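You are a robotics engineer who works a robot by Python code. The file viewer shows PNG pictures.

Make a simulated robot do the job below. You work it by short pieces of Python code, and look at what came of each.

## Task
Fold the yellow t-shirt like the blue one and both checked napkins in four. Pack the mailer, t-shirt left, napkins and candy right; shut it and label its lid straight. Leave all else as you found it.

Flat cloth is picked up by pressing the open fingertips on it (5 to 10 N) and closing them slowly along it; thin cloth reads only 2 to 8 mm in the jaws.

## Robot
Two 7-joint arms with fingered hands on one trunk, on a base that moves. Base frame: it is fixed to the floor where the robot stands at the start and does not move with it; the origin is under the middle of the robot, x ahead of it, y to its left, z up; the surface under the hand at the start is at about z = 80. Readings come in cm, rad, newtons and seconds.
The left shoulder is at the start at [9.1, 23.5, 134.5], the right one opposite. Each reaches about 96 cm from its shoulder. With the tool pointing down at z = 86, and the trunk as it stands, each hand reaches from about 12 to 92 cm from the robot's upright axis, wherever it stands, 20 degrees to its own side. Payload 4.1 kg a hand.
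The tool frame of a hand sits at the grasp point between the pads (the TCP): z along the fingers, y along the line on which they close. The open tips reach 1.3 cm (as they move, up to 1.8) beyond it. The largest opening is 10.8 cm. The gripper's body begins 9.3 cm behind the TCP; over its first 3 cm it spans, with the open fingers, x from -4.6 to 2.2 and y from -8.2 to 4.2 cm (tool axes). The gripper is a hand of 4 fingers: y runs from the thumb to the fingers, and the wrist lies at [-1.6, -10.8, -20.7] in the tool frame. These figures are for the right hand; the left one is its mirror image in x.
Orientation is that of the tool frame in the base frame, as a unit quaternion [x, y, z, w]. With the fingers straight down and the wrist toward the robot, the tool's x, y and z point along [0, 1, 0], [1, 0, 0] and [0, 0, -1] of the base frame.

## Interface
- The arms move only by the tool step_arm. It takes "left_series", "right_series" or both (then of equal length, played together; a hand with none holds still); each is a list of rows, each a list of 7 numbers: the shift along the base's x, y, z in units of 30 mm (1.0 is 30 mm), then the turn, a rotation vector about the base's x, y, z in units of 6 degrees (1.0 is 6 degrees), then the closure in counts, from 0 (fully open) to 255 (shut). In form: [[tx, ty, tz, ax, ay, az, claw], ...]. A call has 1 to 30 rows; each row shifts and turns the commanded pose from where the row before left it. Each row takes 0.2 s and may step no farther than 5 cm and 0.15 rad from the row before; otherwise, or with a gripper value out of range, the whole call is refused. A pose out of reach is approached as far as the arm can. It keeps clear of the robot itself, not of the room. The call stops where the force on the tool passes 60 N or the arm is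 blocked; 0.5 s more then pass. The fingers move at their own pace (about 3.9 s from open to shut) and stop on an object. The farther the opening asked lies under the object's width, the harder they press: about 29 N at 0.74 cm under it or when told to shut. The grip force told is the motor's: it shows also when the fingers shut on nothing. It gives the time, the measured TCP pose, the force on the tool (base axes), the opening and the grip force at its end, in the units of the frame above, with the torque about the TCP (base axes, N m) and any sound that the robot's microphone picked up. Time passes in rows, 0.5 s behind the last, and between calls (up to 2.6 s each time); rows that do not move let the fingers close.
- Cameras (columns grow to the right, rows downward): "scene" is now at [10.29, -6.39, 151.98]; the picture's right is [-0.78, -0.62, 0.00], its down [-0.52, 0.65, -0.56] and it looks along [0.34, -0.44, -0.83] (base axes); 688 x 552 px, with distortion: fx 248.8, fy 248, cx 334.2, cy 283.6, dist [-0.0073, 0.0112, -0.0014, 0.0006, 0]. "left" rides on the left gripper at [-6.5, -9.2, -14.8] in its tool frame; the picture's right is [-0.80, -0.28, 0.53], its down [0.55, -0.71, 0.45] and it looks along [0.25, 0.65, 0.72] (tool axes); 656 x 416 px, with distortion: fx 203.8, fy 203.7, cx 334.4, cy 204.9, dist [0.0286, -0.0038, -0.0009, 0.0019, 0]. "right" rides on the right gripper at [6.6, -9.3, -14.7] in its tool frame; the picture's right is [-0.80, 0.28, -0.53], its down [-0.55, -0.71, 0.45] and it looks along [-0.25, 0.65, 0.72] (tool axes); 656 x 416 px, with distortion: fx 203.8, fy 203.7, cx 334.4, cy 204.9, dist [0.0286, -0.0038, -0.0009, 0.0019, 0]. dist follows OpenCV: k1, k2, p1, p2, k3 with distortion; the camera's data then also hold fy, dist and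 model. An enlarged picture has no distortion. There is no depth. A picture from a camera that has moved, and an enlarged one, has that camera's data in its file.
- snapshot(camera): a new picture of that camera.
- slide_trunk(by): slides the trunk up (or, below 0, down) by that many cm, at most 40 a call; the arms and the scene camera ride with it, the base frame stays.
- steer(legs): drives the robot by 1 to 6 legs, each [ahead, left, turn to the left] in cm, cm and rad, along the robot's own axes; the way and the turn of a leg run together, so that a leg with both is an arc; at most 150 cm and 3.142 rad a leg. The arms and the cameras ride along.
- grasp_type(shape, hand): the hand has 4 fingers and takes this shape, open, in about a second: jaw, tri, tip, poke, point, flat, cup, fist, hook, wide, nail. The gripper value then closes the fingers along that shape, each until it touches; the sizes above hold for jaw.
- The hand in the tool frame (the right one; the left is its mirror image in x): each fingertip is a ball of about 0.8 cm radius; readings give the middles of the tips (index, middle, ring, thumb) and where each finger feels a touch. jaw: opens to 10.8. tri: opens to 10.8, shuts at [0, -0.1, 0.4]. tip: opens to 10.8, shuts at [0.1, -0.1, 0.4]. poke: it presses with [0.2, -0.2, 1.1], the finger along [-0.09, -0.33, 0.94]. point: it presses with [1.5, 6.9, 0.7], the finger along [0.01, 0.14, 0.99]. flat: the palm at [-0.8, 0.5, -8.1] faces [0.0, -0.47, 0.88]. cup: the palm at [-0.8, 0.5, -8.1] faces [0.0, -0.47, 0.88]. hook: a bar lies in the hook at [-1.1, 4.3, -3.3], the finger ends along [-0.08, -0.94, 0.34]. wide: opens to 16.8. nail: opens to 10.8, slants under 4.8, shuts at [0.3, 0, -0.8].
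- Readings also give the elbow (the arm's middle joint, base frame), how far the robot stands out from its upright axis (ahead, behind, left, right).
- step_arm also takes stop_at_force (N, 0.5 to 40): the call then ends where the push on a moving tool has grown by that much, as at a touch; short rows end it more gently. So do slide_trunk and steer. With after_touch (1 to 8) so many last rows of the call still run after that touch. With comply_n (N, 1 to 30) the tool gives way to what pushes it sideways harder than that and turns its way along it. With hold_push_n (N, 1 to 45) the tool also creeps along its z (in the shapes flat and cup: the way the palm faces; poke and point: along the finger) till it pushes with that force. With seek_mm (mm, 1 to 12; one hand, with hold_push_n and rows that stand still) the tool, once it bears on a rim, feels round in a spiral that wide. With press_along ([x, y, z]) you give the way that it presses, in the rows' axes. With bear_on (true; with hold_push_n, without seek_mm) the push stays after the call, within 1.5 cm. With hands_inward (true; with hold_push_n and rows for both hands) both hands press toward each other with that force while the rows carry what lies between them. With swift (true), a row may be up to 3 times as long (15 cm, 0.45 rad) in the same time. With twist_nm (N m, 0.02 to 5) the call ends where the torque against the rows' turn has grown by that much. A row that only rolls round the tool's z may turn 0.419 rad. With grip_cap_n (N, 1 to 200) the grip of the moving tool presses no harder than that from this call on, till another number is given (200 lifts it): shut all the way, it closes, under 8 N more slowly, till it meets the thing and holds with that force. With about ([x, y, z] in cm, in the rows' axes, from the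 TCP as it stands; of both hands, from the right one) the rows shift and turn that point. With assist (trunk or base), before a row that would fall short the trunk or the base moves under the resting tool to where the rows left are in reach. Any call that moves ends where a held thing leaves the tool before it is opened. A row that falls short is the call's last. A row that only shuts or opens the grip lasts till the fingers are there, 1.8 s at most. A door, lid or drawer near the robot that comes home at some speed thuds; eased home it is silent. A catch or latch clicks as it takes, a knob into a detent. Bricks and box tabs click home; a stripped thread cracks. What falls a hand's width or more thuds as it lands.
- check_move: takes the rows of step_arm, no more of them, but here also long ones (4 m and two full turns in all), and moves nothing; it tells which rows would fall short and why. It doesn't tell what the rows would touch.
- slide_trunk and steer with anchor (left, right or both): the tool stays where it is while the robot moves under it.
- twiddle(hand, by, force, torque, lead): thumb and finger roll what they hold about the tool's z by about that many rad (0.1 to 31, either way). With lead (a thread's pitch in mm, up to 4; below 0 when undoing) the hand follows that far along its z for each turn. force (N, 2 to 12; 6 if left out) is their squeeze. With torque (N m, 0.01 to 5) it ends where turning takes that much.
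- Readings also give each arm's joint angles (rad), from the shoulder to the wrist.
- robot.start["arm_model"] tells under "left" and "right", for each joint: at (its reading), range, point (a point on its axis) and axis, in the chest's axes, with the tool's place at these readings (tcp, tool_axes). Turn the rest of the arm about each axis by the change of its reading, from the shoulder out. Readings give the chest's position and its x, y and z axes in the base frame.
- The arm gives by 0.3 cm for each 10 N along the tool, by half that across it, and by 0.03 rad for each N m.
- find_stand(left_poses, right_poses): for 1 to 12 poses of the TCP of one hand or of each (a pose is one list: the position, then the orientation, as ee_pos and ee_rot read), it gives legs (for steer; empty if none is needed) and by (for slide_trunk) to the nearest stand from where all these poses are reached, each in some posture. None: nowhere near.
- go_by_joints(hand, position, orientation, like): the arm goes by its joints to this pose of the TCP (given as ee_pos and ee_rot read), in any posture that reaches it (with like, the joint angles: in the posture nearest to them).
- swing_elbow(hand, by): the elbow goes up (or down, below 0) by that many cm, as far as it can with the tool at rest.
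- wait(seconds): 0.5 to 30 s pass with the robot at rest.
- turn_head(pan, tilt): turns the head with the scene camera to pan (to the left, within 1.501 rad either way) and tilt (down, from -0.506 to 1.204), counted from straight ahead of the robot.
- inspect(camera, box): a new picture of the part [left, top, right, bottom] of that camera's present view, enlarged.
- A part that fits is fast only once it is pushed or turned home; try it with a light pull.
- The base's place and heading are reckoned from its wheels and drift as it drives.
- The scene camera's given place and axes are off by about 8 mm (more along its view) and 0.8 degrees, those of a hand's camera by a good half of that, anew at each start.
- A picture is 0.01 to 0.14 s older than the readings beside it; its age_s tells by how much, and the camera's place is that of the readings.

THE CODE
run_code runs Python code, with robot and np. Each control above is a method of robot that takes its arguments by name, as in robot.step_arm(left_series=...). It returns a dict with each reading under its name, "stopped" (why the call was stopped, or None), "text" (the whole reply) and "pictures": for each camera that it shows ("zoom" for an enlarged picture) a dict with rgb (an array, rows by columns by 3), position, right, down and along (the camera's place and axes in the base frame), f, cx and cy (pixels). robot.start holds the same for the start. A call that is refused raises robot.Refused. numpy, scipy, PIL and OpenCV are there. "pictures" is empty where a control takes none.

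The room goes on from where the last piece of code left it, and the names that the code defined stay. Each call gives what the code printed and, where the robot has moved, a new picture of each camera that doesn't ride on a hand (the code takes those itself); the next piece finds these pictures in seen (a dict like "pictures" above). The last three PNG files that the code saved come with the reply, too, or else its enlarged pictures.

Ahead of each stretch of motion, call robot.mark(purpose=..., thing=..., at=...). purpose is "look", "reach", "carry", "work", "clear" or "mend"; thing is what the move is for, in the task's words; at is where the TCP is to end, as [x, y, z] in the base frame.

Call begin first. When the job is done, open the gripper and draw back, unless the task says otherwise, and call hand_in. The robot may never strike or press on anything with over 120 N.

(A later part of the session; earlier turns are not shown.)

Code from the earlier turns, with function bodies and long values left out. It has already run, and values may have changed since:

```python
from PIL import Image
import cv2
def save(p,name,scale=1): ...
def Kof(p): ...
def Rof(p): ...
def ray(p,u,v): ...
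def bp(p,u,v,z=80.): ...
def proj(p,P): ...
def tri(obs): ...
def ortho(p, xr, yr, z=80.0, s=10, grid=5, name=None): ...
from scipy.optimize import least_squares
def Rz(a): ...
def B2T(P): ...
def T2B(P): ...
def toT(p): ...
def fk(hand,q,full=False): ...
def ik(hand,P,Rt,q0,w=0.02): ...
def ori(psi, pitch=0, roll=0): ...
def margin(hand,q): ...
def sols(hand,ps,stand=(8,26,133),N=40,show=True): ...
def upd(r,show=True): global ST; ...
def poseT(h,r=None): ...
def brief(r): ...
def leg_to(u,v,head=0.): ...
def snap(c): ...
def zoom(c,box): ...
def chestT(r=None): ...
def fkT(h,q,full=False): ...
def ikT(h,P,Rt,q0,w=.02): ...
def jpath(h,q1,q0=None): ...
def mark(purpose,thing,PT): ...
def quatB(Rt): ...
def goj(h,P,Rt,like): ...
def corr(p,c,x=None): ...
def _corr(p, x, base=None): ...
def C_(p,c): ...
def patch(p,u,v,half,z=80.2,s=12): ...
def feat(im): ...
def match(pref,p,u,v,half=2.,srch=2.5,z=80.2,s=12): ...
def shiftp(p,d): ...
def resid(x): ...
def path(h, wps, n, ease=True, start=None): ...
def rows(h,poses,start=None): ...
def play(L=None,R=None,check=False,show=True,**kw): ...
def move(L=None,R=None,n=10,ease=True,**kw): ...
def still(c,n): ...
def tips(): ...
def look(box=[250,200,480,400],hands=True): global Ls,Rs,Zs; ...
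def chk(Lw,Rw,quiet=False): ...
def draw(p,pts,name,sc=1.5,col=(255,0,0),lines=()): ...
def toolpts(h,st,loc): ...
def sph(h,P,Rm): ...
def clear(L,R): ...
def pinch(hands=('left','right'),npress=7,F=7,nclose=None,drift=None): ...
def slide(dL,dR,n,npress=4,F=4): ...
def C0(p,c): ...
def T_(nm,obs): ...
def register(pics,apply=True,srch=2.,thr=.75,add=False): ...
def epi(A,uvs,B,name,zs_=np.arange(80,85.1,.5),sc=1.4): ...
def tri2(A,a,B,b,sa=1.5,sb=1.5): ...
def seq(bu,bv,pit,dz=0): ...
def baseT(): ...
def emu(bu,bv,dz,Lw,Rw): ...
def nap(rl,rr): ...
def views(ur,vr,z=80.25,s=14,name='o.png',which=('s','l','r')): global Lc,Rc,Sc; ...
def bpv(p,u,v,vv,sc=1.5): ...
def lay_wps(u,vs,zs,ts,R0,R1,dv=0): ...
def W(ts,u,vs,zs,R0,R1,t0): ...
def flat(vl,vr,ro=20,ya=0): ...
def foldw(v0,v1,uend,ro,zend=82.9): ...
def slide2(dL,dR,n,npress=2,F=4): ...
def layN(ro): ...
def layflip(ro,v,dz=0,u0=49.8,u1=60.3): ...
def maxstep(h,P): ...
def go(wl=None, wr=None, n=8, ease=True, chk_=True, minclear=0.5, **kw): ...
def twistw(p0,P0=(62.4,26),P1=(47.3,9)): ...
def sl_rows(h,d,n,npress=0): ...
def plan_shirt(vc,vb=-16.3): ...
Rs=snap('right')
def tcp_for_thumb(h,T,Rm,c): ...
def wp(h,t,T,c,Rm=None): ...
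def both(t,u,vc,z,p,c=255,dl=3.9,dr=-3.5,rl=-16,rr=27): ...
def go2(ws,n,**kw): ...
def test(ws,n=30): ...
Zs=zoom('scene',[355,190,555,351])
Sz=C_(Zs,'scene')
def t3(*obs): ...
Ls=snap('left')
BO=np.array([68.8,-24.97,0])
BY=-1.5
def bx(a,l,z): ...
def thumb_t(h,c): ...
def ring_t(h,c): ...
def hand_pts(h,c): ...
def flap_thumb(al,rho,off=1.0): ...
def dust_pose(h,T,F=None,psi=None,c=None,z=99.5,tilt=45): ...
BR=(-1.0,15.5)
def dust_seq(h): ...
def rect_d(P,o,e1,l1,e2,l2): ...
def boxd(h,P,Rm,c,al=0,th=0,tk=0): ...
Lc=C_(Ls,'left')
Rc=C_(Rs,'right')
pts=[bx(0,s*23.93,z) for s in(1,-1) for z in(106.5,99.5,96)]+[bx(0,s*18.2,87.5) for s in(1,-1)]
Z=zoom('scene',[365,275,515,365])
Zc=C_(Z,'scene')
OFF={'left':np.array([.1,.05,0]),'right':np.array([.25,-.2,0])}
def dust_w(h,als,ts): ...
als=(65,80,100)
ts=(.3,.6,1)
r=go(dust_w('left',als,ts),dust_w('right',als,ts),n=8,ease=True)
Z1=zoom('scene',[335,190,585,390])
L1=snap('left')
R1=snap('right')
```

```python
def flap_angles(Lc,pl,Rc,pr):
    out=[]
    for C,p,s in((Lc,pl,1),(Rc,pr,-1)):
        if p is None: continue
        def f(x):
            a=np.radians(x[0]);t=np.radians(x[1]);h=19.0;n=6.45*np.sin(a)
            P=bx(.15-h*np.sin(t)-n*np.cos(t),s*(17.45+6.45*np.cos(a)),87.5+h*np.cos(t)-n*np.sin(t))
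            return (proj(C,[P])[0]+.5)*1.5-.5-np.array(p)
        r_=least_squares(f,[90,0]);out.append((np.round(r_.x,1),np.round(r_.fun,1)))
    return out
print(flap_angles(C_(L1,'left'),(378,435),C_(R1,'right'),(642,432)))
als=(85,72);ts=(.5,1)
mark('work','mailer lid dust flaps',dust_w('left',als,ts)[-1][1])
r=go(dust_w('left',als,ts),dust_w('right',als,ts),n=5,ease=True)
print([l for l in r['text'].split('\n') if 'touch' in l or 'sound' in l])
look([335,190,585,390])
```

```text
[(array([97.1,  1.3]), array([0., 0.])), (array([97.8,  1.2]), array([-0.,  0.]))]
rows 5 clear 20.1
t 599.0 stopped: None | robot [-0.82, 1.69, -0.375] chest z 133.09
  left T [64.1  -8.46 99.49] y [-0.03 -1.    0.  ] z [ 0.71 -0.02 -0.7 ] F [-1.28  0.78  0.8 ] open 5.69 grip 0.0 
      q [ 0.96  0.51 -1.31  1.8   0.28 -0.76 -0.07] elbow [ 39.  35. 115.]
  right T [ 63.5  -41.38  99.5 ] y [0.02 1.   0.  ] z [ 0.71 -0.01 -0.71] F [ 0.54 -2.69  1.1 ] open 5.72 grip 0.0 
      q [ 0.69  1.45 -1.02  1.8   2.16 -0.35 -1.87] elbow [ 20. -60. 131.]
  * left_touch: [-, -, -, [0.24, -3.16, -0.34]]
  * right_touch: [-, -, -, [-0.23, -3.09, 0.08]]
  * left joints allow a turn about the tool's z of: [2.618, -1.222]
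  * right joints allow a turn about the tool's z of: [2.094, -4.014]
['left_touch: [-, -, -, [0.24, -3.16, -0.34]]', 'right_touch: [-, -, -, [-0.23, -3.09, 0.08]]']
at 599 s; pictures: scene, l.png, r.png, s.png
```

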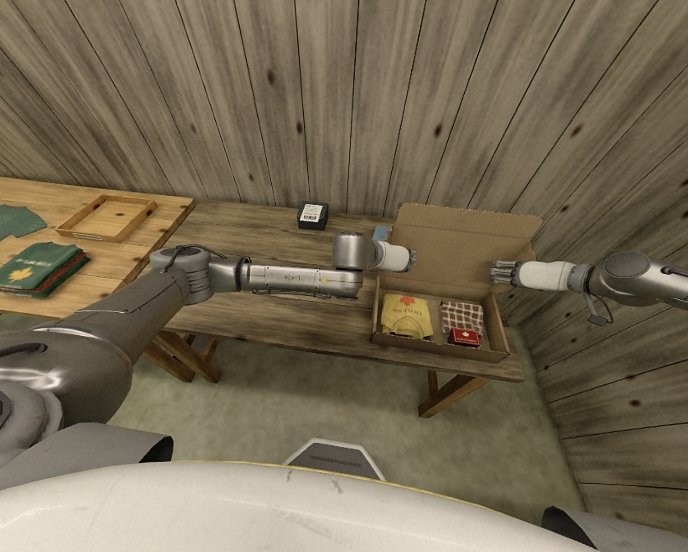

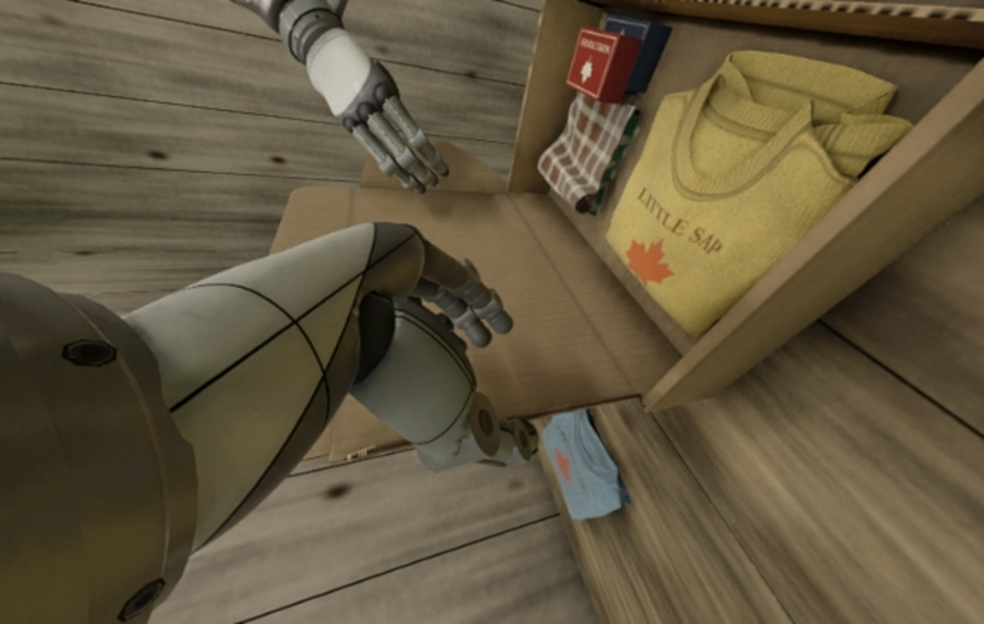

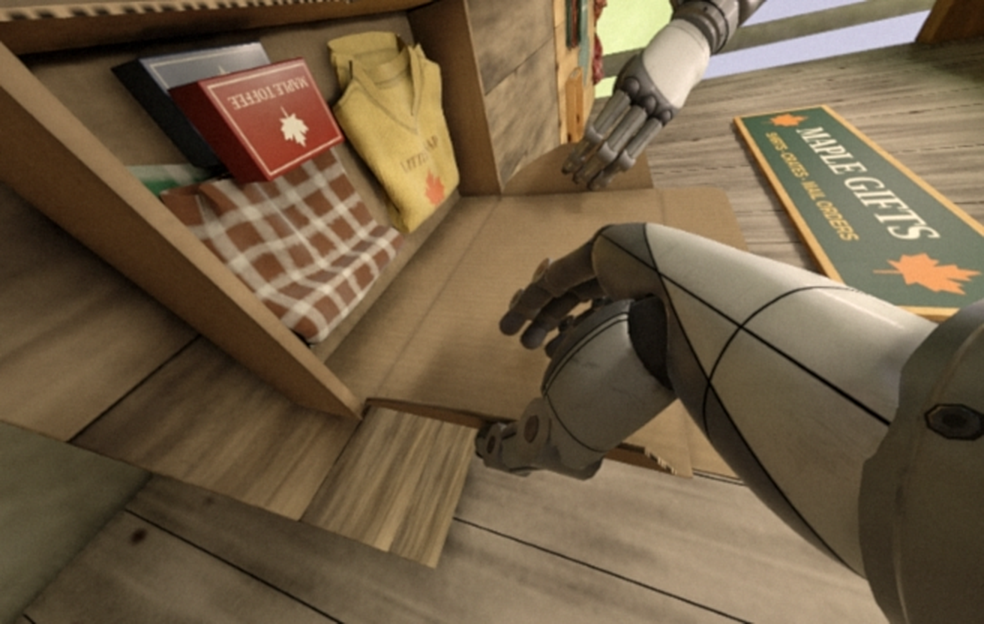

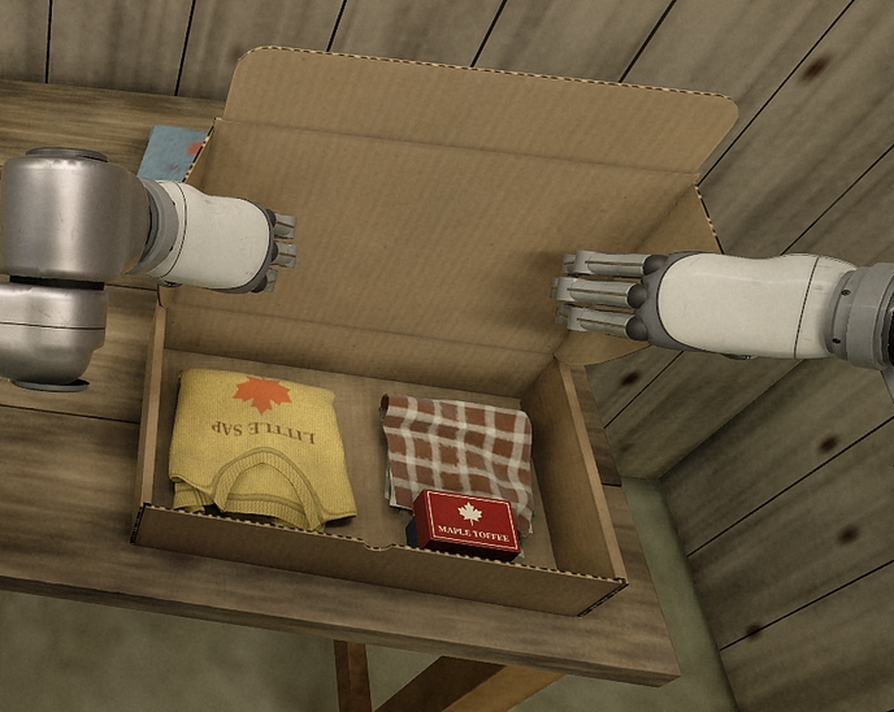

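```python
def dust_w2(h,als,ts):
    ref=dust_pose(h,flap_thumb(36,5.9),BR);out=[]
    for al,t in zip(als,ts):
        p=dust_pose(h,flap_thumb(al,np.interp(al,[72,130],[5.35,4.5]),.9),psi=ref[3],c=ref[2]);out.append((t,p[0]+OFF[h],p[1],p[2]))
    return out
als=(90,105,118,131);ts=(.28,.53,.77,1)
mark('work','mailer lid dust flaps',dust_w2('left',als,ts)[-1][1])
r=go(dust_w2('left',als,ts),dust_w2('right',als,ts),n=8,ease=True)
print([l for l in r['text'].split('\n') if 'touch' in l or 'sound' in l])
look([335,190,585,390])
```

```text
rows 8 clear 14.5
t 601.0 stopped: None | robot [-0.82, 1.69, -0.375] chest z 133.11
  left T [ 64.88 -13.25  99.5 ] y [-0.03 -1.   -0.  ] z [ 0.7  -0.02 -0.71] F [-0.3   3.97 -0.4 ] open 5.64 grip 0.0 
      q [ 1.    0.39 -1.32  1.69  0.3  -0.78 -0.07] elbow [ 40.  30. 115.]
  right T [ 64.39 -36.66  99.51] y [0.02 1.   0.  ] z [ 0.7  -0.01 -0.71] F [-0.78 -4.51  1.2 ] open 5.62 grip 0.0 
      q [ 0.92  1.43 -1.33  1.9   1.93 -0.17 -1.58] elbow [ 23. -58. 133.]
  * left_touch: [-, -, -, [0.7, -3.13, 0.51]]
  * right_touch: [-, -, -, [-0.62, -3.07, 0.73]]
  * left joints allow a turn about the tool's z of: [2.443, -1.047]
  * right joints allow a turn about the tool's z of: [2.094, -4.014]
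['left_touch: [-, -, -, [0.7, -3.13, 0.51]]', 'right_touch: [-, -, -, [-0.62, -3.07, 0.73]]']
at 601 s; pictures: scene, l.png, r.png, s.png
```

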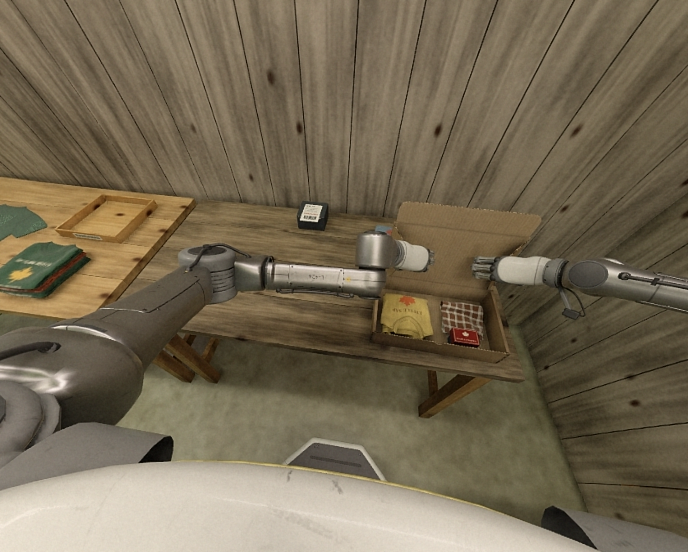

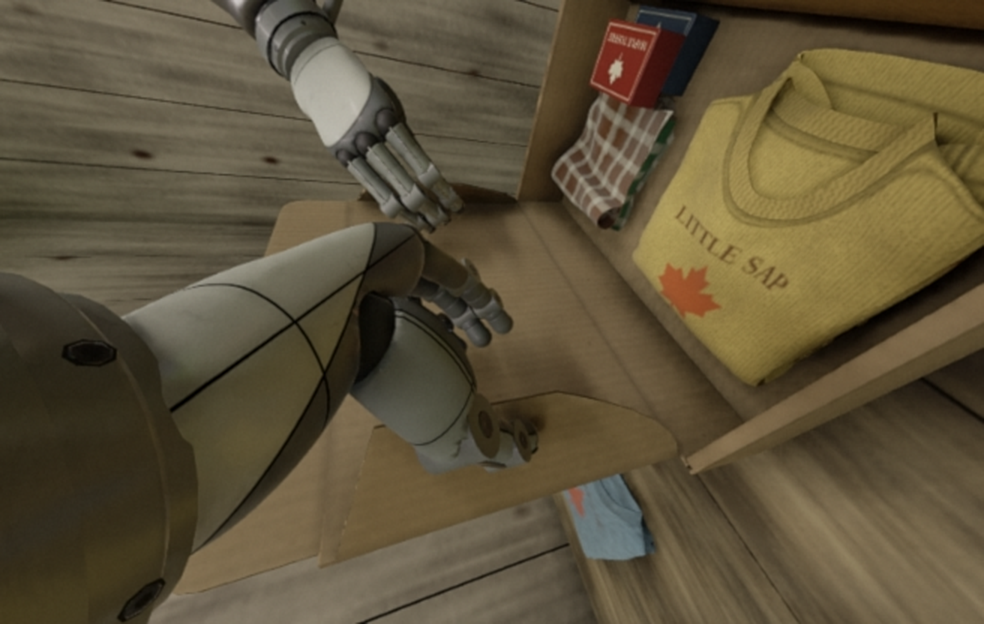

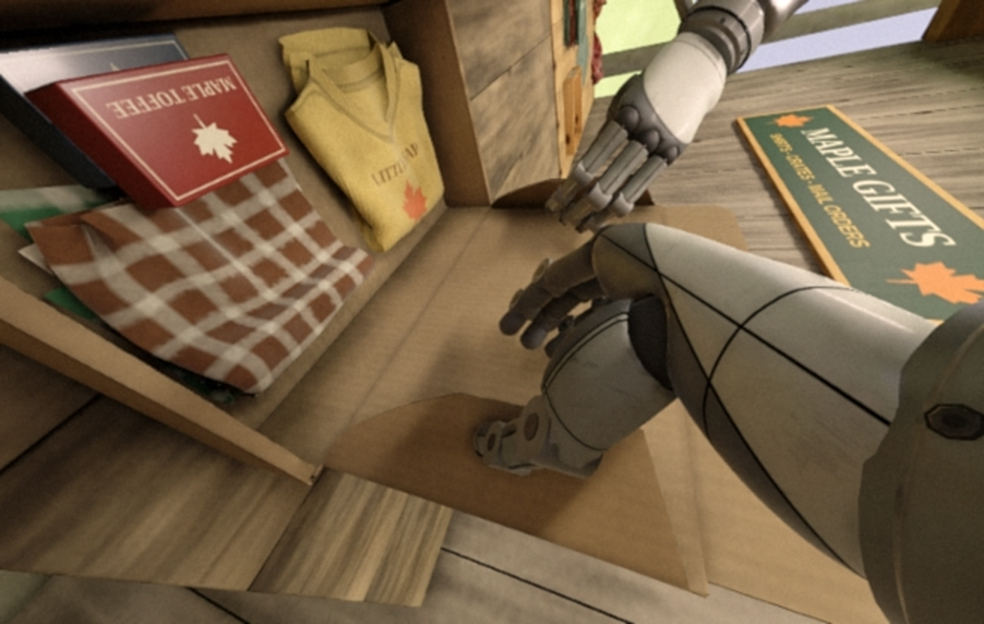

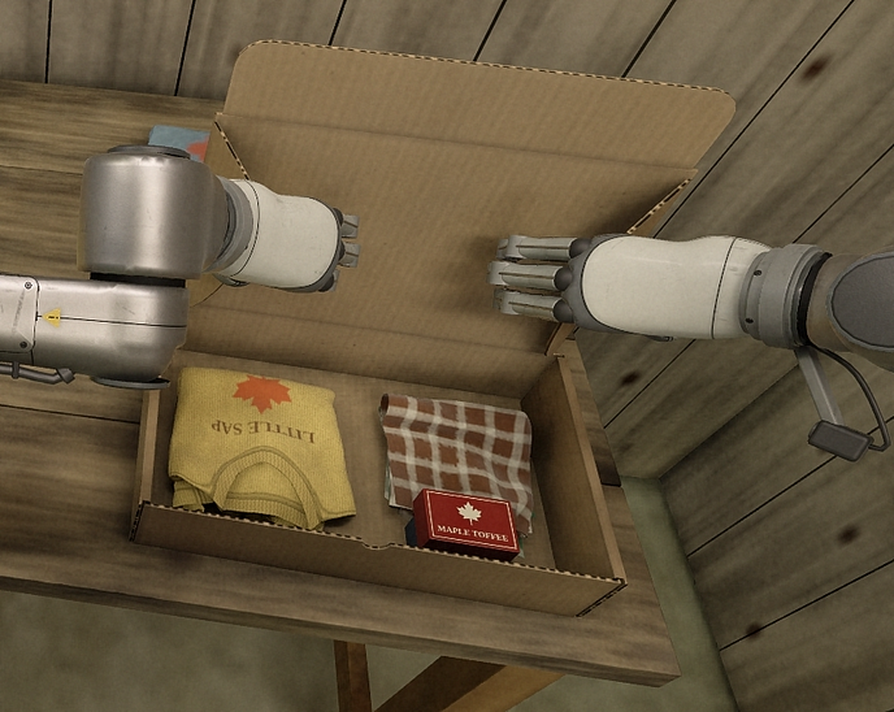

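```python
print(flap_angles(C_(Ls,'left'),(373,429),C_(Rs,'right'),(642,432)))
als=(110,90,66);ts=(.3,.6,1)
mark('clear','mailer lid dust flaps',dust_w2('left',als,ts)[-1][1])
r=go(dust_w2('left',als,ts),dust_w2('right',als,ts),n=7,ease=True)
print([l for l in r['text'].split('\n') if 'touch' in l or 'sound' in l])
look([335,190,585,390])
```

```text
[(array([126.7,  -1.6]), array([0., 0.])), (array([113.7,   2.1]), array([-0.,  0.]))]
rows 7 clear 15.5
t 602.8 stopped: None | robot [-0.82, 1.69, -0.375] chest z 132.98
  left T [64.53 -8.09 99.47] y [-0.03 -1.    0.  ] z [ 0.71 -0.02 -0.71] F [-0.39 -1.45 -2.4 ] open 5.64 grip 0.1 
      q [ 0.96  0.51 -1.31  1.79  0.31 -0.75 -0.08] elbow [ 39.  35. 115.]
  right T [ 63.78 -41.72  99.49] y [ 0.02  1.   -0.  ] z [ 0.71 -0.02 -0.7 ] F [ 0.93 -1.78  0.3 ] open 5.72 grip 0.1 
      q [ 0.7   1.45 -1.04  1.79  2.19 -0.35 -1.9 ] elbow [ 20. -59. 131.]
  * left joints allow a turn about the tool's z of: [2.793, -1.222]
  * right joints allow a turn about the tool's z of: [2.094, -4.014]
[]
at 603 s; pictures: scene, l.png, r.png, s.png
```

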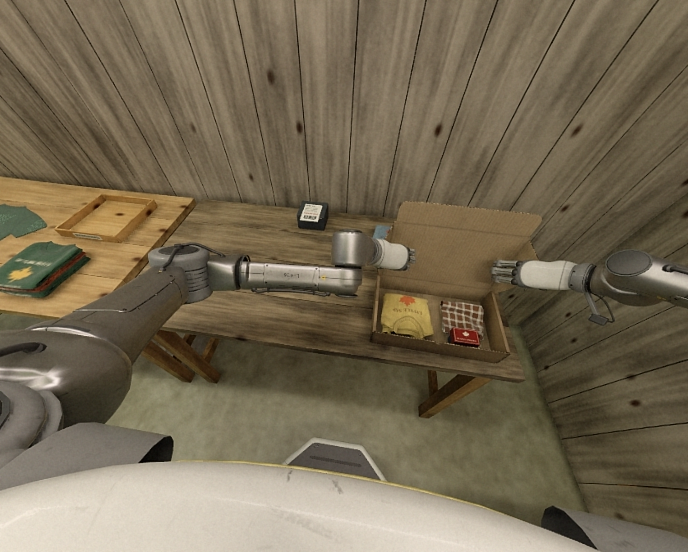

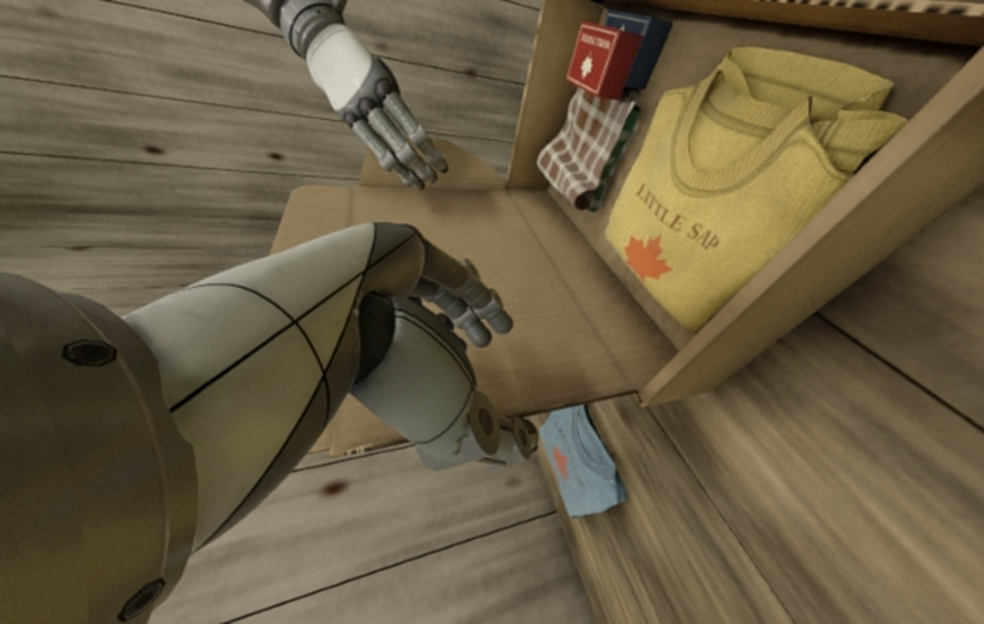

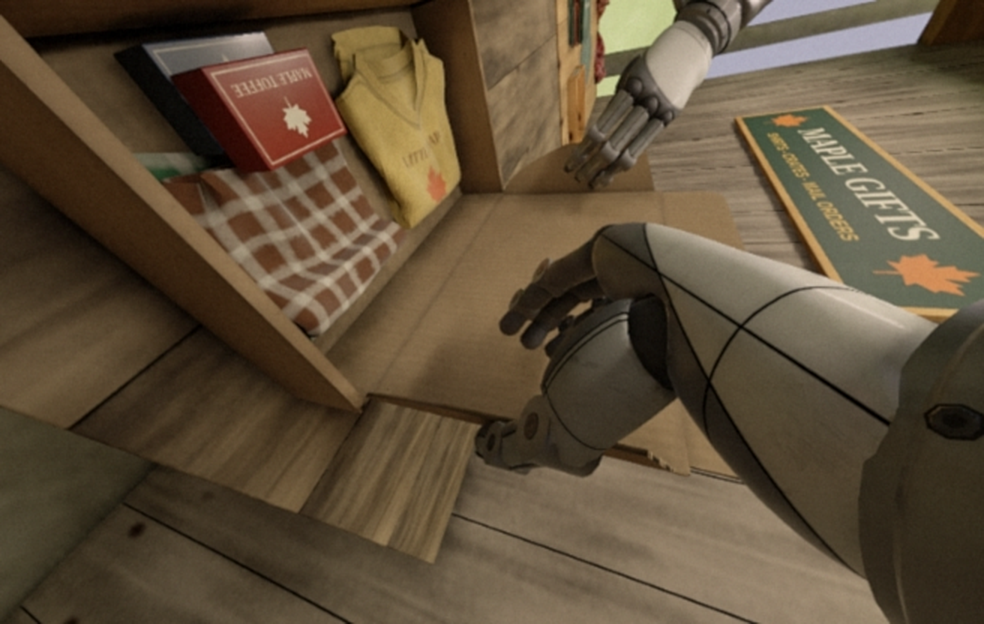

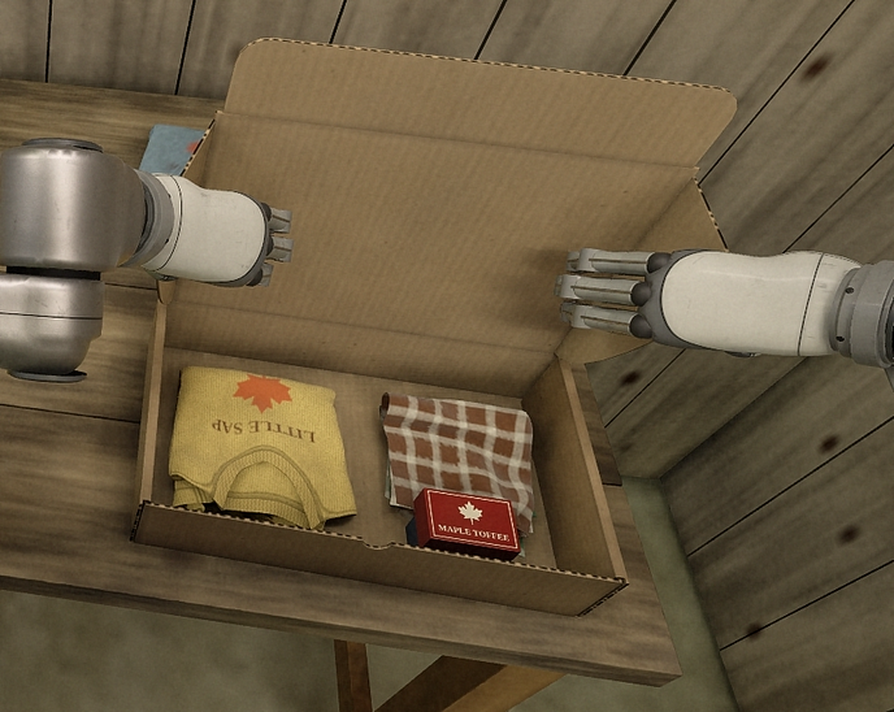

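```python
print(flap_angles(C_(Ls,'left'),(373,448),C_(Rs,'right'),(618,446)))
# rectified picture of the lid plane from the earlier scene picture
def planeimg(C,o,e1,r1,e2,r2,s=25):
    a=np.arange(r1[0],r1[1],1/s);b=np.arange(r2[1],r2[0],-1/s);A,B=np.meshgrid(a,b)
    P=o+A.reshape(-1,1)*e1+B.reshape(-1,1)*e2;uv=proj(C,P).reshape(A.shape+(2,)).astype(np.float32)
    im=cv2.remap(C['rgb'],uv[...,0],uv[...,1],cv2.INTER_CUBIC).copy()
    for x in range(int(np.ceil(r1[0])),int(r1[1])+1):
        if x%2==0: cv2.line(im,(int((x-r1[0])*s),0),(int((x-r1[0])*s),im.shape[0]),(200,200,200),1);cv2.putText(im,str(x),(int((x-r1[0])*s)+2,12),0,.4,(0,255,255),1)
    for y in range(int(np.ceil(r2[0])),int(r2[1])+1):
        if y%2==0: cv2.line(im,(0,int((r2[1]-y)*s)),(im.shape[1],int((r2[1]-y)*s)),(200,200,200),1);cv2.putText(im,str(y),(2,int((r2[1]-y)*s)-2),0,.4,(0,255,255),1)
    return im
ev=Rz(np.radians(BY))@np.array([0,1.,0]);eu=Rz(np.radians(BY))@np.array([1.,0,0]);ez=np.array([0,0,1.])
Image.fromarray(np.hstack([planeimg(Sz,bx(0,0,87.5),-ev,(-26,-14),ez,(-3,30)),planeimg(Sz,bx(0,0,87.5),-ev,(14,26),ez,(-3,30))])).save('o.png')
Z=zoom('scene',[470,225,560,315]);save(Z,'s.png',1.2)
Z=zoom('right',[220,235,480,330]);save(Z,'r.png',1.5)
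```

```text
[(array([67.2, -0.4]), array([0., 0.])), (array([54.6,  9.7]), array([0., 0.]))]
at 603 s; pictures: o.png, s.png, r.png
```

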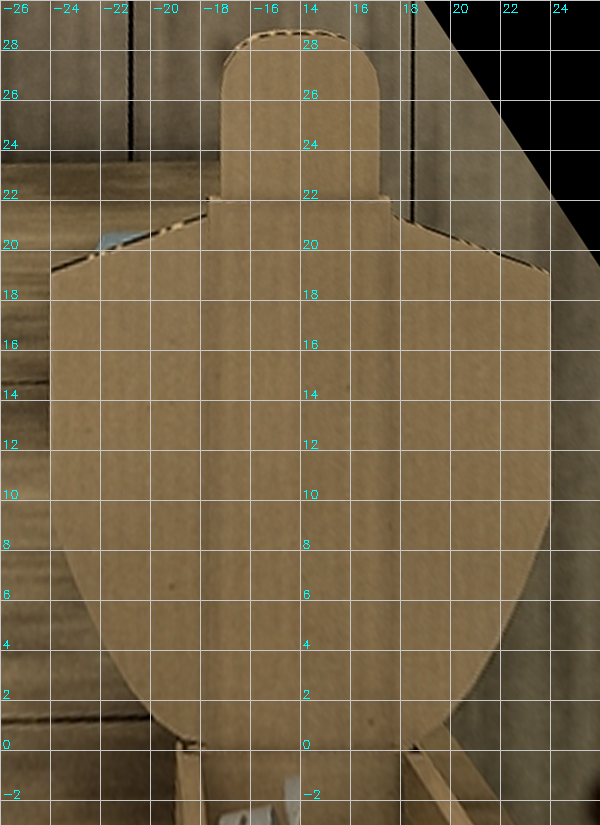

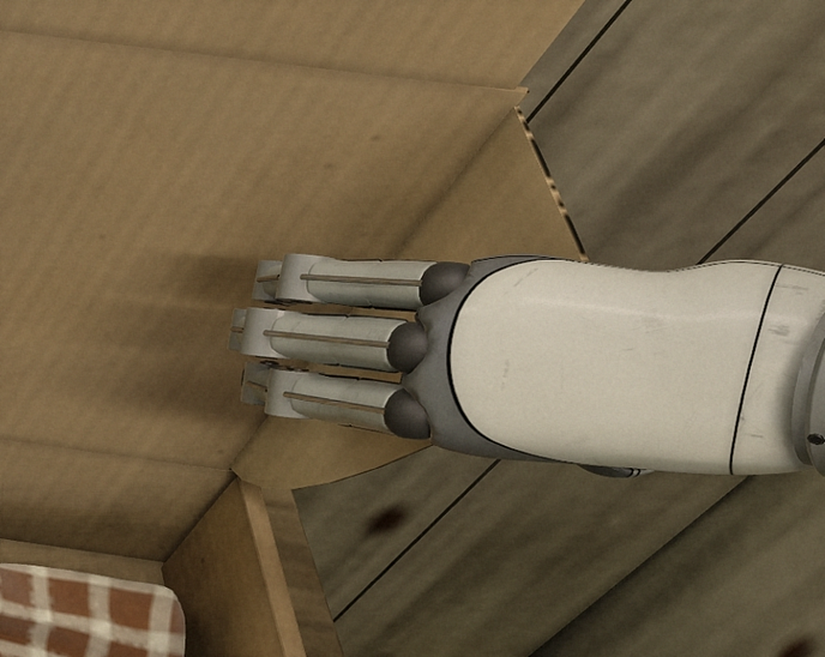

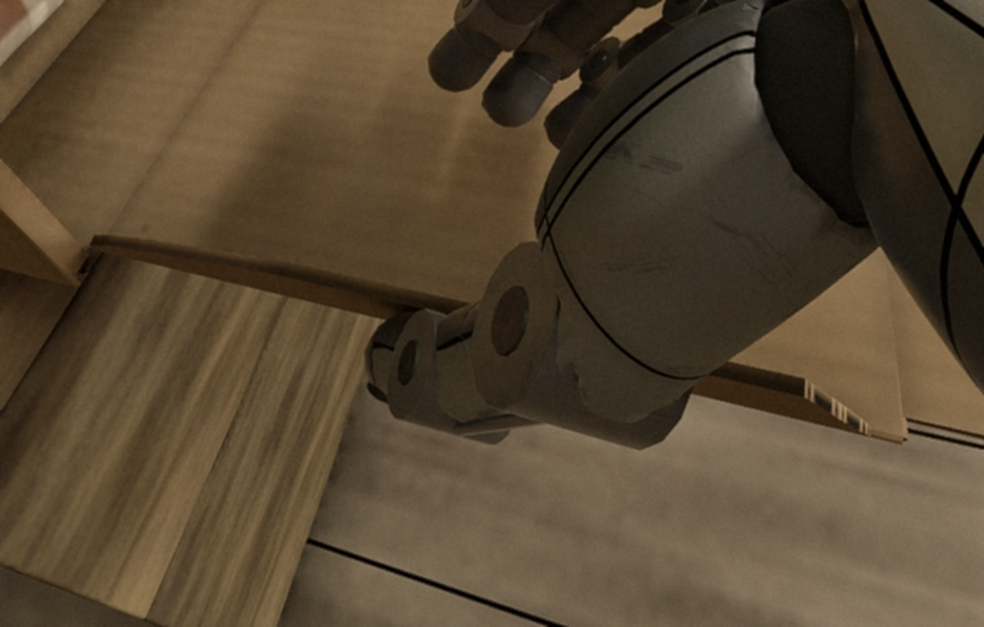

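```python
HC=21.85
def lidpt(s,n,th,l=0):
    t=np.radians(th);return bx(.15-s*np.sin(t)-n*np.cos(t),l,87.5+s*np.cos(t)-n*np.sin(t))
def tuckpt(al,rho,th,off=1.0,l=0):
    a=np.radians(al);return lidpt(HC+rho*np.cos(a)+off*np.sin(a),rho*np.sin(a)-off*np.cos(a),th,l)
def fing_t(c): return np.array([-.05,6.15-5.35*c/255,.42])
LT=1.5;RO=7
def tuck_pose(F,T=None,p=None,c=None):
    mk=lambda p:ori(BY,p,RO)
    if T is not None:
        p,c=least_squares(lambda x:(F+mk(x[0])@(thumb_t('right',x[1])-fing_t(x[1]))-T)[[0,2]],[75,100]).x
    Rm=mk(p);return F-Rm@fing_t(c),Rm,c,p
TB=lidpt(20.9,1.15,0,LT)
def rho_of(al,th,p): return min(6.6,6.3-.85*np.radians(al+th-55-(p-85)))
def tk(al,th,p,c,d=0): return tuck_pose(tuckpt(al,rho_of(al,th,p)+d,th,l=LT),p=p,c=c)
seqA=[('pre',0,0,tuck_pose(lidpt(30.8,6,0,LT),p=72,c=20)),('in',0,0,tuck_pose(lidpt(30.5,-1.4,0,LT),lidpt(20.6,1.6,0,LT)))]
seqA+=[('b',al,0,tuck_pose(tuckpt(al,6.65,0,l=LT),TB)) for al in(0,8,16)]
c1=seqA[-1][3][2]
seqB=[('c',al,0,tk(al,0,p,c)) for al,p,c in((35,86,c1+8),(55,85,c1+14),(80,78,c1+20),(107,70,c1+24))]
seqC=[('d',al,th,tk(al,th,68,c1+24)) for al,th in((85,6),(79,20),(78,35),(78,50),(78,62),(106,64),(106,70),(105,75.5))]
for nm,al,th,p in seqA+seqB+seqC:
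    d=boxd('right',p[0],p[1],p[2],70,th,al);print(nm,al,th,np.round(p[0],1),round(p[2]),round(p[3]),{k:v for k,v in d.items() if k in('lid','tuck','rim')})
Pr,Rr=poseT('right');Pl,Rl=poseT('left')
WR0=[(Pr+[-4.5,1,1],Rr),([55,-32,107],ori(45,40,-12))]
chk(None,WR0+[(p[3][0],p[3][1]) for p in seqA+seqB+seqC])
chk([(Pl+[-4.5,0,1],Rl),([57,6,104],ori(-60,12,10)),([64,-14,99],ori(-60,10,5)),([66.6,-21,90],ori(-60,10,5))],None)
```

```text
pre 0 0 [ 60.8 -23.3 113. ] 20 72 {'lid': (8.52, 50), 'tuck': (5.37, 23), 'rim': (17.75, 52)}
in 0 0 [ 68.5 -23.5 113.2] 46 74 {'lid': (0.54, 50), 'tuck': (1.07, 50), 'rim': (15.63, 52)}
b 0 0 [ 68.6 -23.5 112.3] 105 75 {'lid': (0.09, 50), 'tuck': (-0.4, 10), 'rim': (14.27, 52)}
b 8 0 [ 68.1 -23.5 112.3] 108 82 {'lid': (0.09, 50), 'tuck': (-0.4, 10), 'rim': (11.62, 52)}
b 16 0 [ 67.6 -23.4 112.2] 112 89 {'lid': (0.09, 50), 'tuck': (-0.39, 10), 'rim': (8.98, 52)}
c 35 0 [ 65.3 -23.4 111.7] 120 86 {'lid': (2.51, 50), 'tuck': (-0.18, 10), 'rim': (9.65, 52)}
c 55 0 [ 63.7 -23.3 110.3] 126 85 {'lid': (4.24, 50), 'tuck': (-0.19, 11), 'rim': (9.06, 52)}
c 80 0 [ 62.3 -23.3 108.1] 132 78 {'lid': (4.77, 23), 'tuck': (-0.15, 23), 'rim': (10.33, 52)}
c 107 0 [ 62.1 -23.3 105.8] 136 70 {'lid': (4.28, 23), 'tuck': (-0.2, 23), 'rim': (11.45, 52)}
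d 85 6 [ 59.5 -23.2 107.2] 136 68 {'lid': (4.47, 23), 'tuck': (-0.19, 23), 'rim': (14.67, 52)}
d 79 20 [ 54.4 -23.1 105.3] 136 68 {'lid': (4.34, 23), 'tuck': (-0.2, 23), 'rim': (13.36, 40)}
d 78 35 [ 49.7 -23.  101.4] 136 68 {'lid': (4.15, 23), 'tuck': (-0.21, 23), 'rim': (9.27, 45)}
d 78 50 [ 46.1 -22.9  96.4] 136 68 {'lid': (3.95, 23), 'tuck': (-0.23, 23), 'rim': (4.86, 50)}
d 78 62 [ 44.2 -22.8  91.8] 136 68 {'lid': (3.79, 23), 'tuck': (-0.24, 23), 'rim': (2.68, 50)}
d 106 64 [ 46.  -22.9  90.1] 136 68 {'lid': (2.96, 19), 'tuck': (-0.24, 23), 'rim': (0.75, 50)}
d 106 70 [ 45.5 -22.9  87.9] 136 68 {'lid': (2.73, 19), 'tuck': (-0.24, 23), 'rim': (1.2, 50)}
d 105 75.5 [ 45.3 -22.9  85.9] 136 68 {'lid': (2.55, 19), 'tuck': (-0.23, 23), 'rim': (0.25, 23)}
    every row is in reach
    every row is in reach
at 603 s; pictures: scene
```

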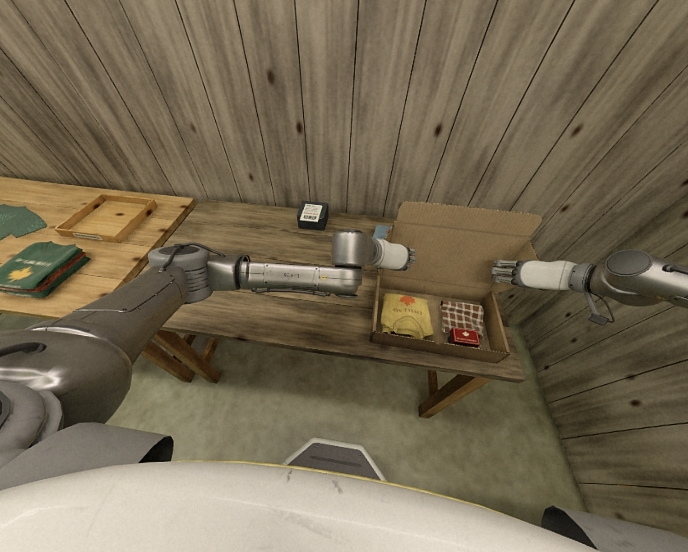

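```python
pre=seqA[0][3]
WR=[(.2,Pr+[-4.5,0.3,1],Rr,110),(.6,[55,-33,107],ori(45,42,-14),50),(1,pre[0]+[1.5,0,0],pre[1],25)]
WL=[(.2,Pl+[-4.5,0,1],Rl,128),(.7,[57,5,103],ori(-65,10,14),220),(1,[57,6,103],ori(-60,10,8),250)]
L=path('left',WL,20);R=path('right',WR,20)
print([min(v[0] for v in boxd('left',*p,66).values()) for p in L]);print([min(v[0] for v in boxd('right',*p,66).values()) for p in R])
mark('reach','mailer tuck flap',WR[-1][1])
r=go(WL,WR,n=20)
look([335,170,585,370])
```

```text
[-0.51, -0.74, 0.21, 1.2, 1.98, 2.71, 3.57, 2.38, 1.89, 3.25, 5.06, 6.61, 7.61, 7.93, 8.18, 8.39, 8.55, 8.67, 8.75, 8.81]
[-0.21, -0.48, 0.06, 0.96, 1.83, 2.9, 4.12, 5.6, 7.34, 8.52, 8.58, 8.54, 8.42, 8.01, 7.4, 6.65, 5.87, 5.12, 4.46, 3.99]
rows 23 clear 21.3
t 608.0 stopped: None | robot [-0.82, 1.69, -0.375] chest z 133.12
  left T [ 57.05   6.13 103.07] y [ 0.49 -0.85  0.17] z [ 0.21 -0.07 -0.97] F [-0.89 -1.    0.  ] open 0.31 grip 0.1 
      q [ 0.78  0.84 -1.02  2.17  0.69 -0.94  0.37] elbow [ 32.  48. 117.]
  right T [ 62.31 -23.21 112.97] y [ 0.32 -0.01  0.95] z [ 0.94  0.1  -0.31] F [ 1.62 -2.15 -0.8 ] open 9.7 grip 0.1 
      q [ 0.2   0.87 -0.5   2.28  2.27  0.81 -1.58] elbow [ 15. -51. 109.]
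  * left joints allow a turn about the tool's z of: [4.712, -1.92]
  * right joints allow a turn about the tool's z of: [2.269, -2.443]
at 608 s; pictures: scene, l.png, r.png, s.png
```

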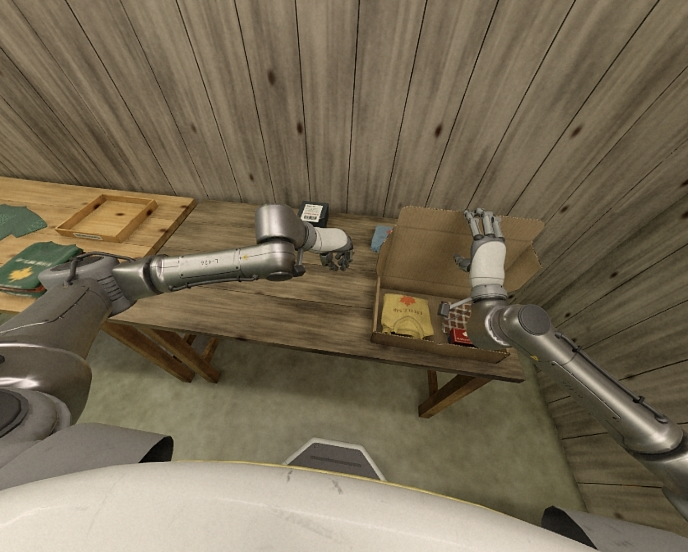

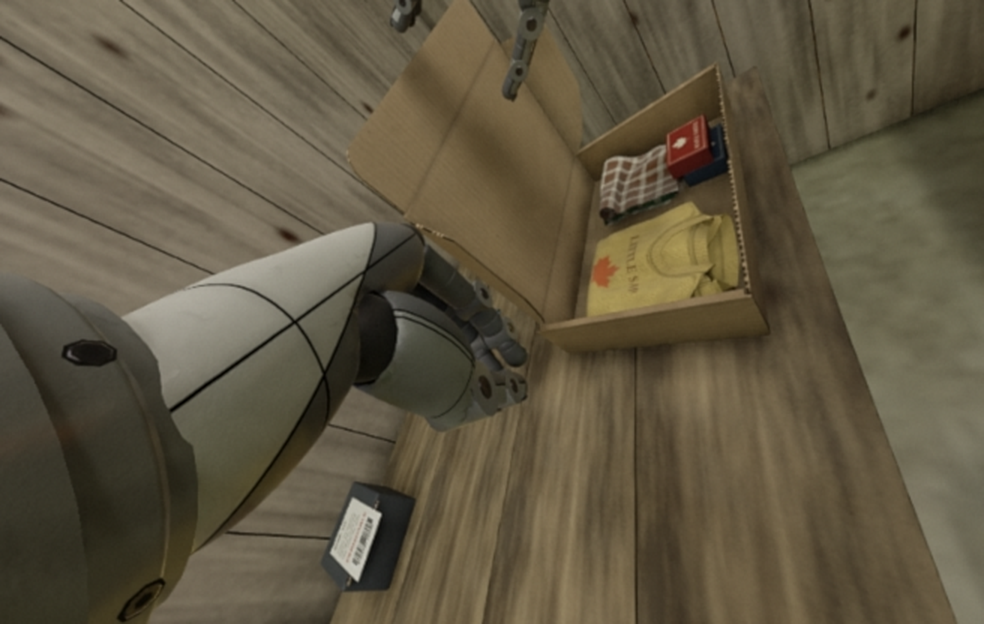

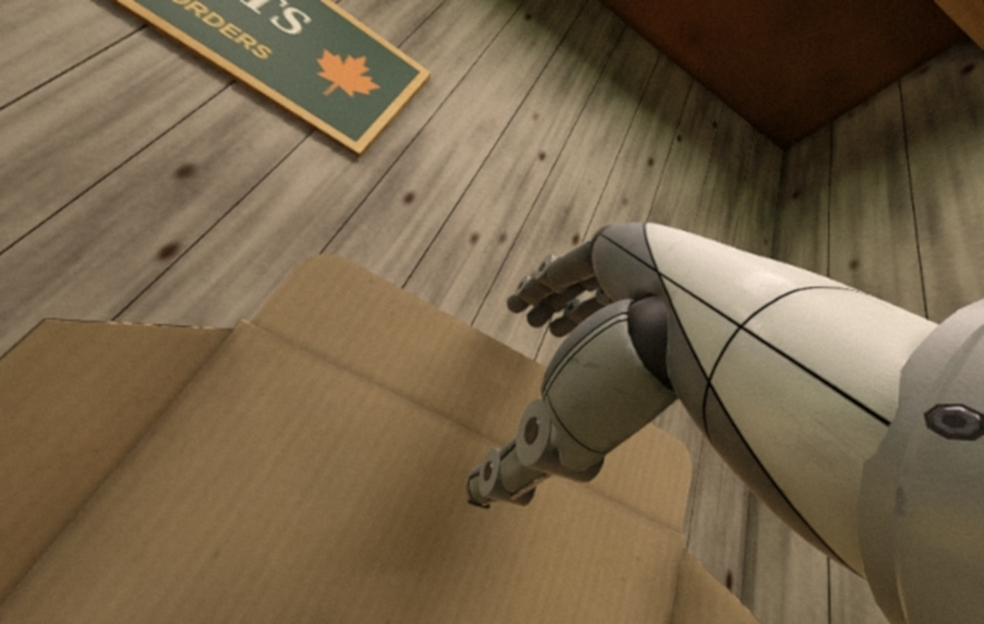

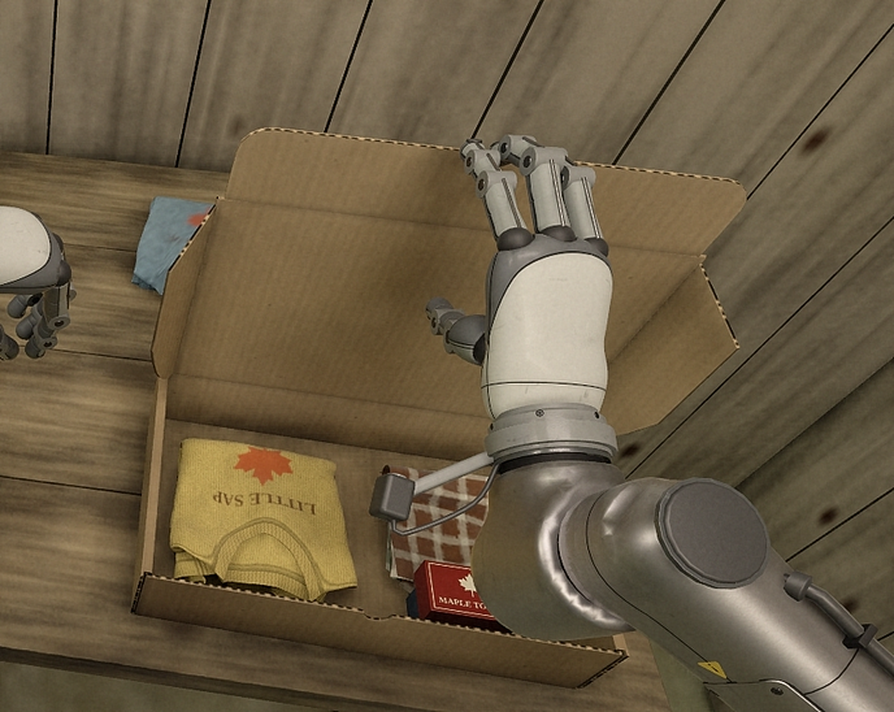

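```python
Sc=C_(Zs,'scene');Lc=C_(Ls,'left');Rc=C_(Rs,'right')
def tb(P): return np.round((P-BO)@Rz(np.radians(BY))-[0,0,87.5],2)
def tS(a,C,b): P,e=tri2(Sc,a,C,b,1.3,1.5);return tb(P),np.round(e,2)
print('lidTL',tS((218,198),Rc,(241,320)),tS((218,198),Lc,(404,214)))
print('lidTR',tS((704,256),Rc,(688,535)))
print('flapL',tS((168,272),Rc,(45,319)))
print('frontL',tS((146,573),Lc,(747,290)),'frontR',tS((622,651),Lc,(716,66)))
print('backL',tS((166,380),Lc,(545,326)))
```

```text
lidTL (array([-0.96, 17.36, 21.9 ]), array([0.05, 0.05])) (array([-1.29, 17.34, 22.15]), array([0.04, 0.04]))
lidTR (array([ -1.42, -17.75,  22.06]), array([0.11, 0.11]))
flapL (array([-6.41, 20.34, 18.76]), array([0.02, 0.02]))
frontL (array([-22.25,  18.4 ,   0.5 ]), array([0.02, 0.02])) frontR (array([-22.29, -18.65,  -0.17]), array([0.12, 0.12]))
backL (array([-1.07, 17.93,  0.07]), array([0.03, 0.03]))
at 608 s; pictures: none, as the robot has not moved
```

```python
TH0=2.6
TB=lidpt(20.9,1.1,TH0,LT)
pin=tuck_pose(lidpt(30.6,-1.5,TH0,LT),lidpt(20.6,1.6,TH0,LT))
pb=[tuck_pose(tuckpt(al,6.7,TH0,l=LT),TB) for al in(0,8,15)]
c1=pb[-1][2]
def rho_of(al,th,p): return min(6.6,6.3-.85*np.radians(al+th-55-TH0-(p-85)))
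pc=[tk(35,TH0,87,c1+8),tk(55,TH0,85,c1+14)]
W_=lambda t,p:(t,p[0],p[1],p[2])
for p in [pin]+pb+pc: print(np.round(p[0],1),round(p[2]),round(p[3]))
mark('reach','mailer tuck flap',pb[0][0])
r=go(None,[W_(.55,pin),W_(1,pb[0])],n=9,ease=False,grip_cap_n=25)
mark('work','mailer tuck flap',pc[-1][0])
r=go(None,[W_(.2,pb[1]),W_(.4,pb[2]),W_(.7,pc[0]),W_(1,pc[1])],n=9,ease=False)
print([l for l in r['text'].split('\n') if 'touch' in l or 'sound' in l or 'right_fingertips' in l])
look([335,170,585,370])
```

```text
[ 67.4 -23.4 113.2] 43 76
[ 67.4 -23.4 112.3] 104 78
[ 67.  -23.4 112.3] 107 85
[ 66.6 -23.4 112.2] 110 91
[ 64.2 -23.3 111.5] 118 87
[ 62.5 -23.3 110.1] 124 85
rows 9 clear 19.3
t 610.3 stopped: None | robot [-0.82, 1.69, -0.375] chest z 133.12
  left T [ 57.06   6.14 103.06] y [ 0.49 -0.85  0.17] z [ 0.21 -0.07 -0.97] F [-0.8  -0.97  0.1 ] open 0.31 grip 0.1 
      q [ 0.78  0.84 -1.02  2.17  0.69 -0.94  0.37] elbow [ 32.  48. 117.]
  right T [ 67.54 -23.37 112.34] y [ 0.21 -0.01  0.98] z [ 0.97  0.09 -0.21] F [ 1.36 -1.5   0.3 ] open 6.84 grip 16.7 
      q [ 0.26  0.75 -0.5   2.08  2.    0.7  -1.41] elbow [ 18. -48. 106.]
  * right joints allow a turn about the tool's z of: [2.443, -2.443]
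rows 9 clear 19.5
t 612.6 stopped: None | robot [-0.82, 1.69, -0.375] chest z 133.09
  left T [ 57.01   6.16 103.07] y [ 0.49 -0.85  0.17] z [ 0.21 -0.08 -0.97] F [-0.78 -1.28  0.3 ] open 0.31 grip 0.1 
      q [ 0.78  0.84 -1.02  2.17  0.69 -0.94  0.37] elbow [ 32.  48. 117.]
  right T [ 62.33 -23.25 110.46] y [0.08 0.   1.  ] z [ 0.99  0.09 -0.08] F [ 1.26 -2.62 10.8 ] open 5.51 grip 0.0 
      q [ 0.1   0.67 -0.53  2.09  1.55  0.72 -1.17] elbow [ 12. -46. 102.]
  * right_touch: [[1.05, 4.69, -1.07], [-0.87, 4.62, -1.23], [-2.78, 4.63, -1.62], -]
  * right joints allow a turn about the tool's z of: [2.443, -1.92]
['right_fingertips: [[0.94, 4.74, 0.36], [-0.84, 3.78, 0.3], [-2.74, 4.18, -0.01], [-0.11, -2.4, 0.12]]', 'right_touch: [[1.05, 4.69, -1.07], [-0.87, 4.62, -1.23], [-2.78, 4.63, -1.62], -]']
at 613 s; pictures: scene, l.png, r.png, s.png
```

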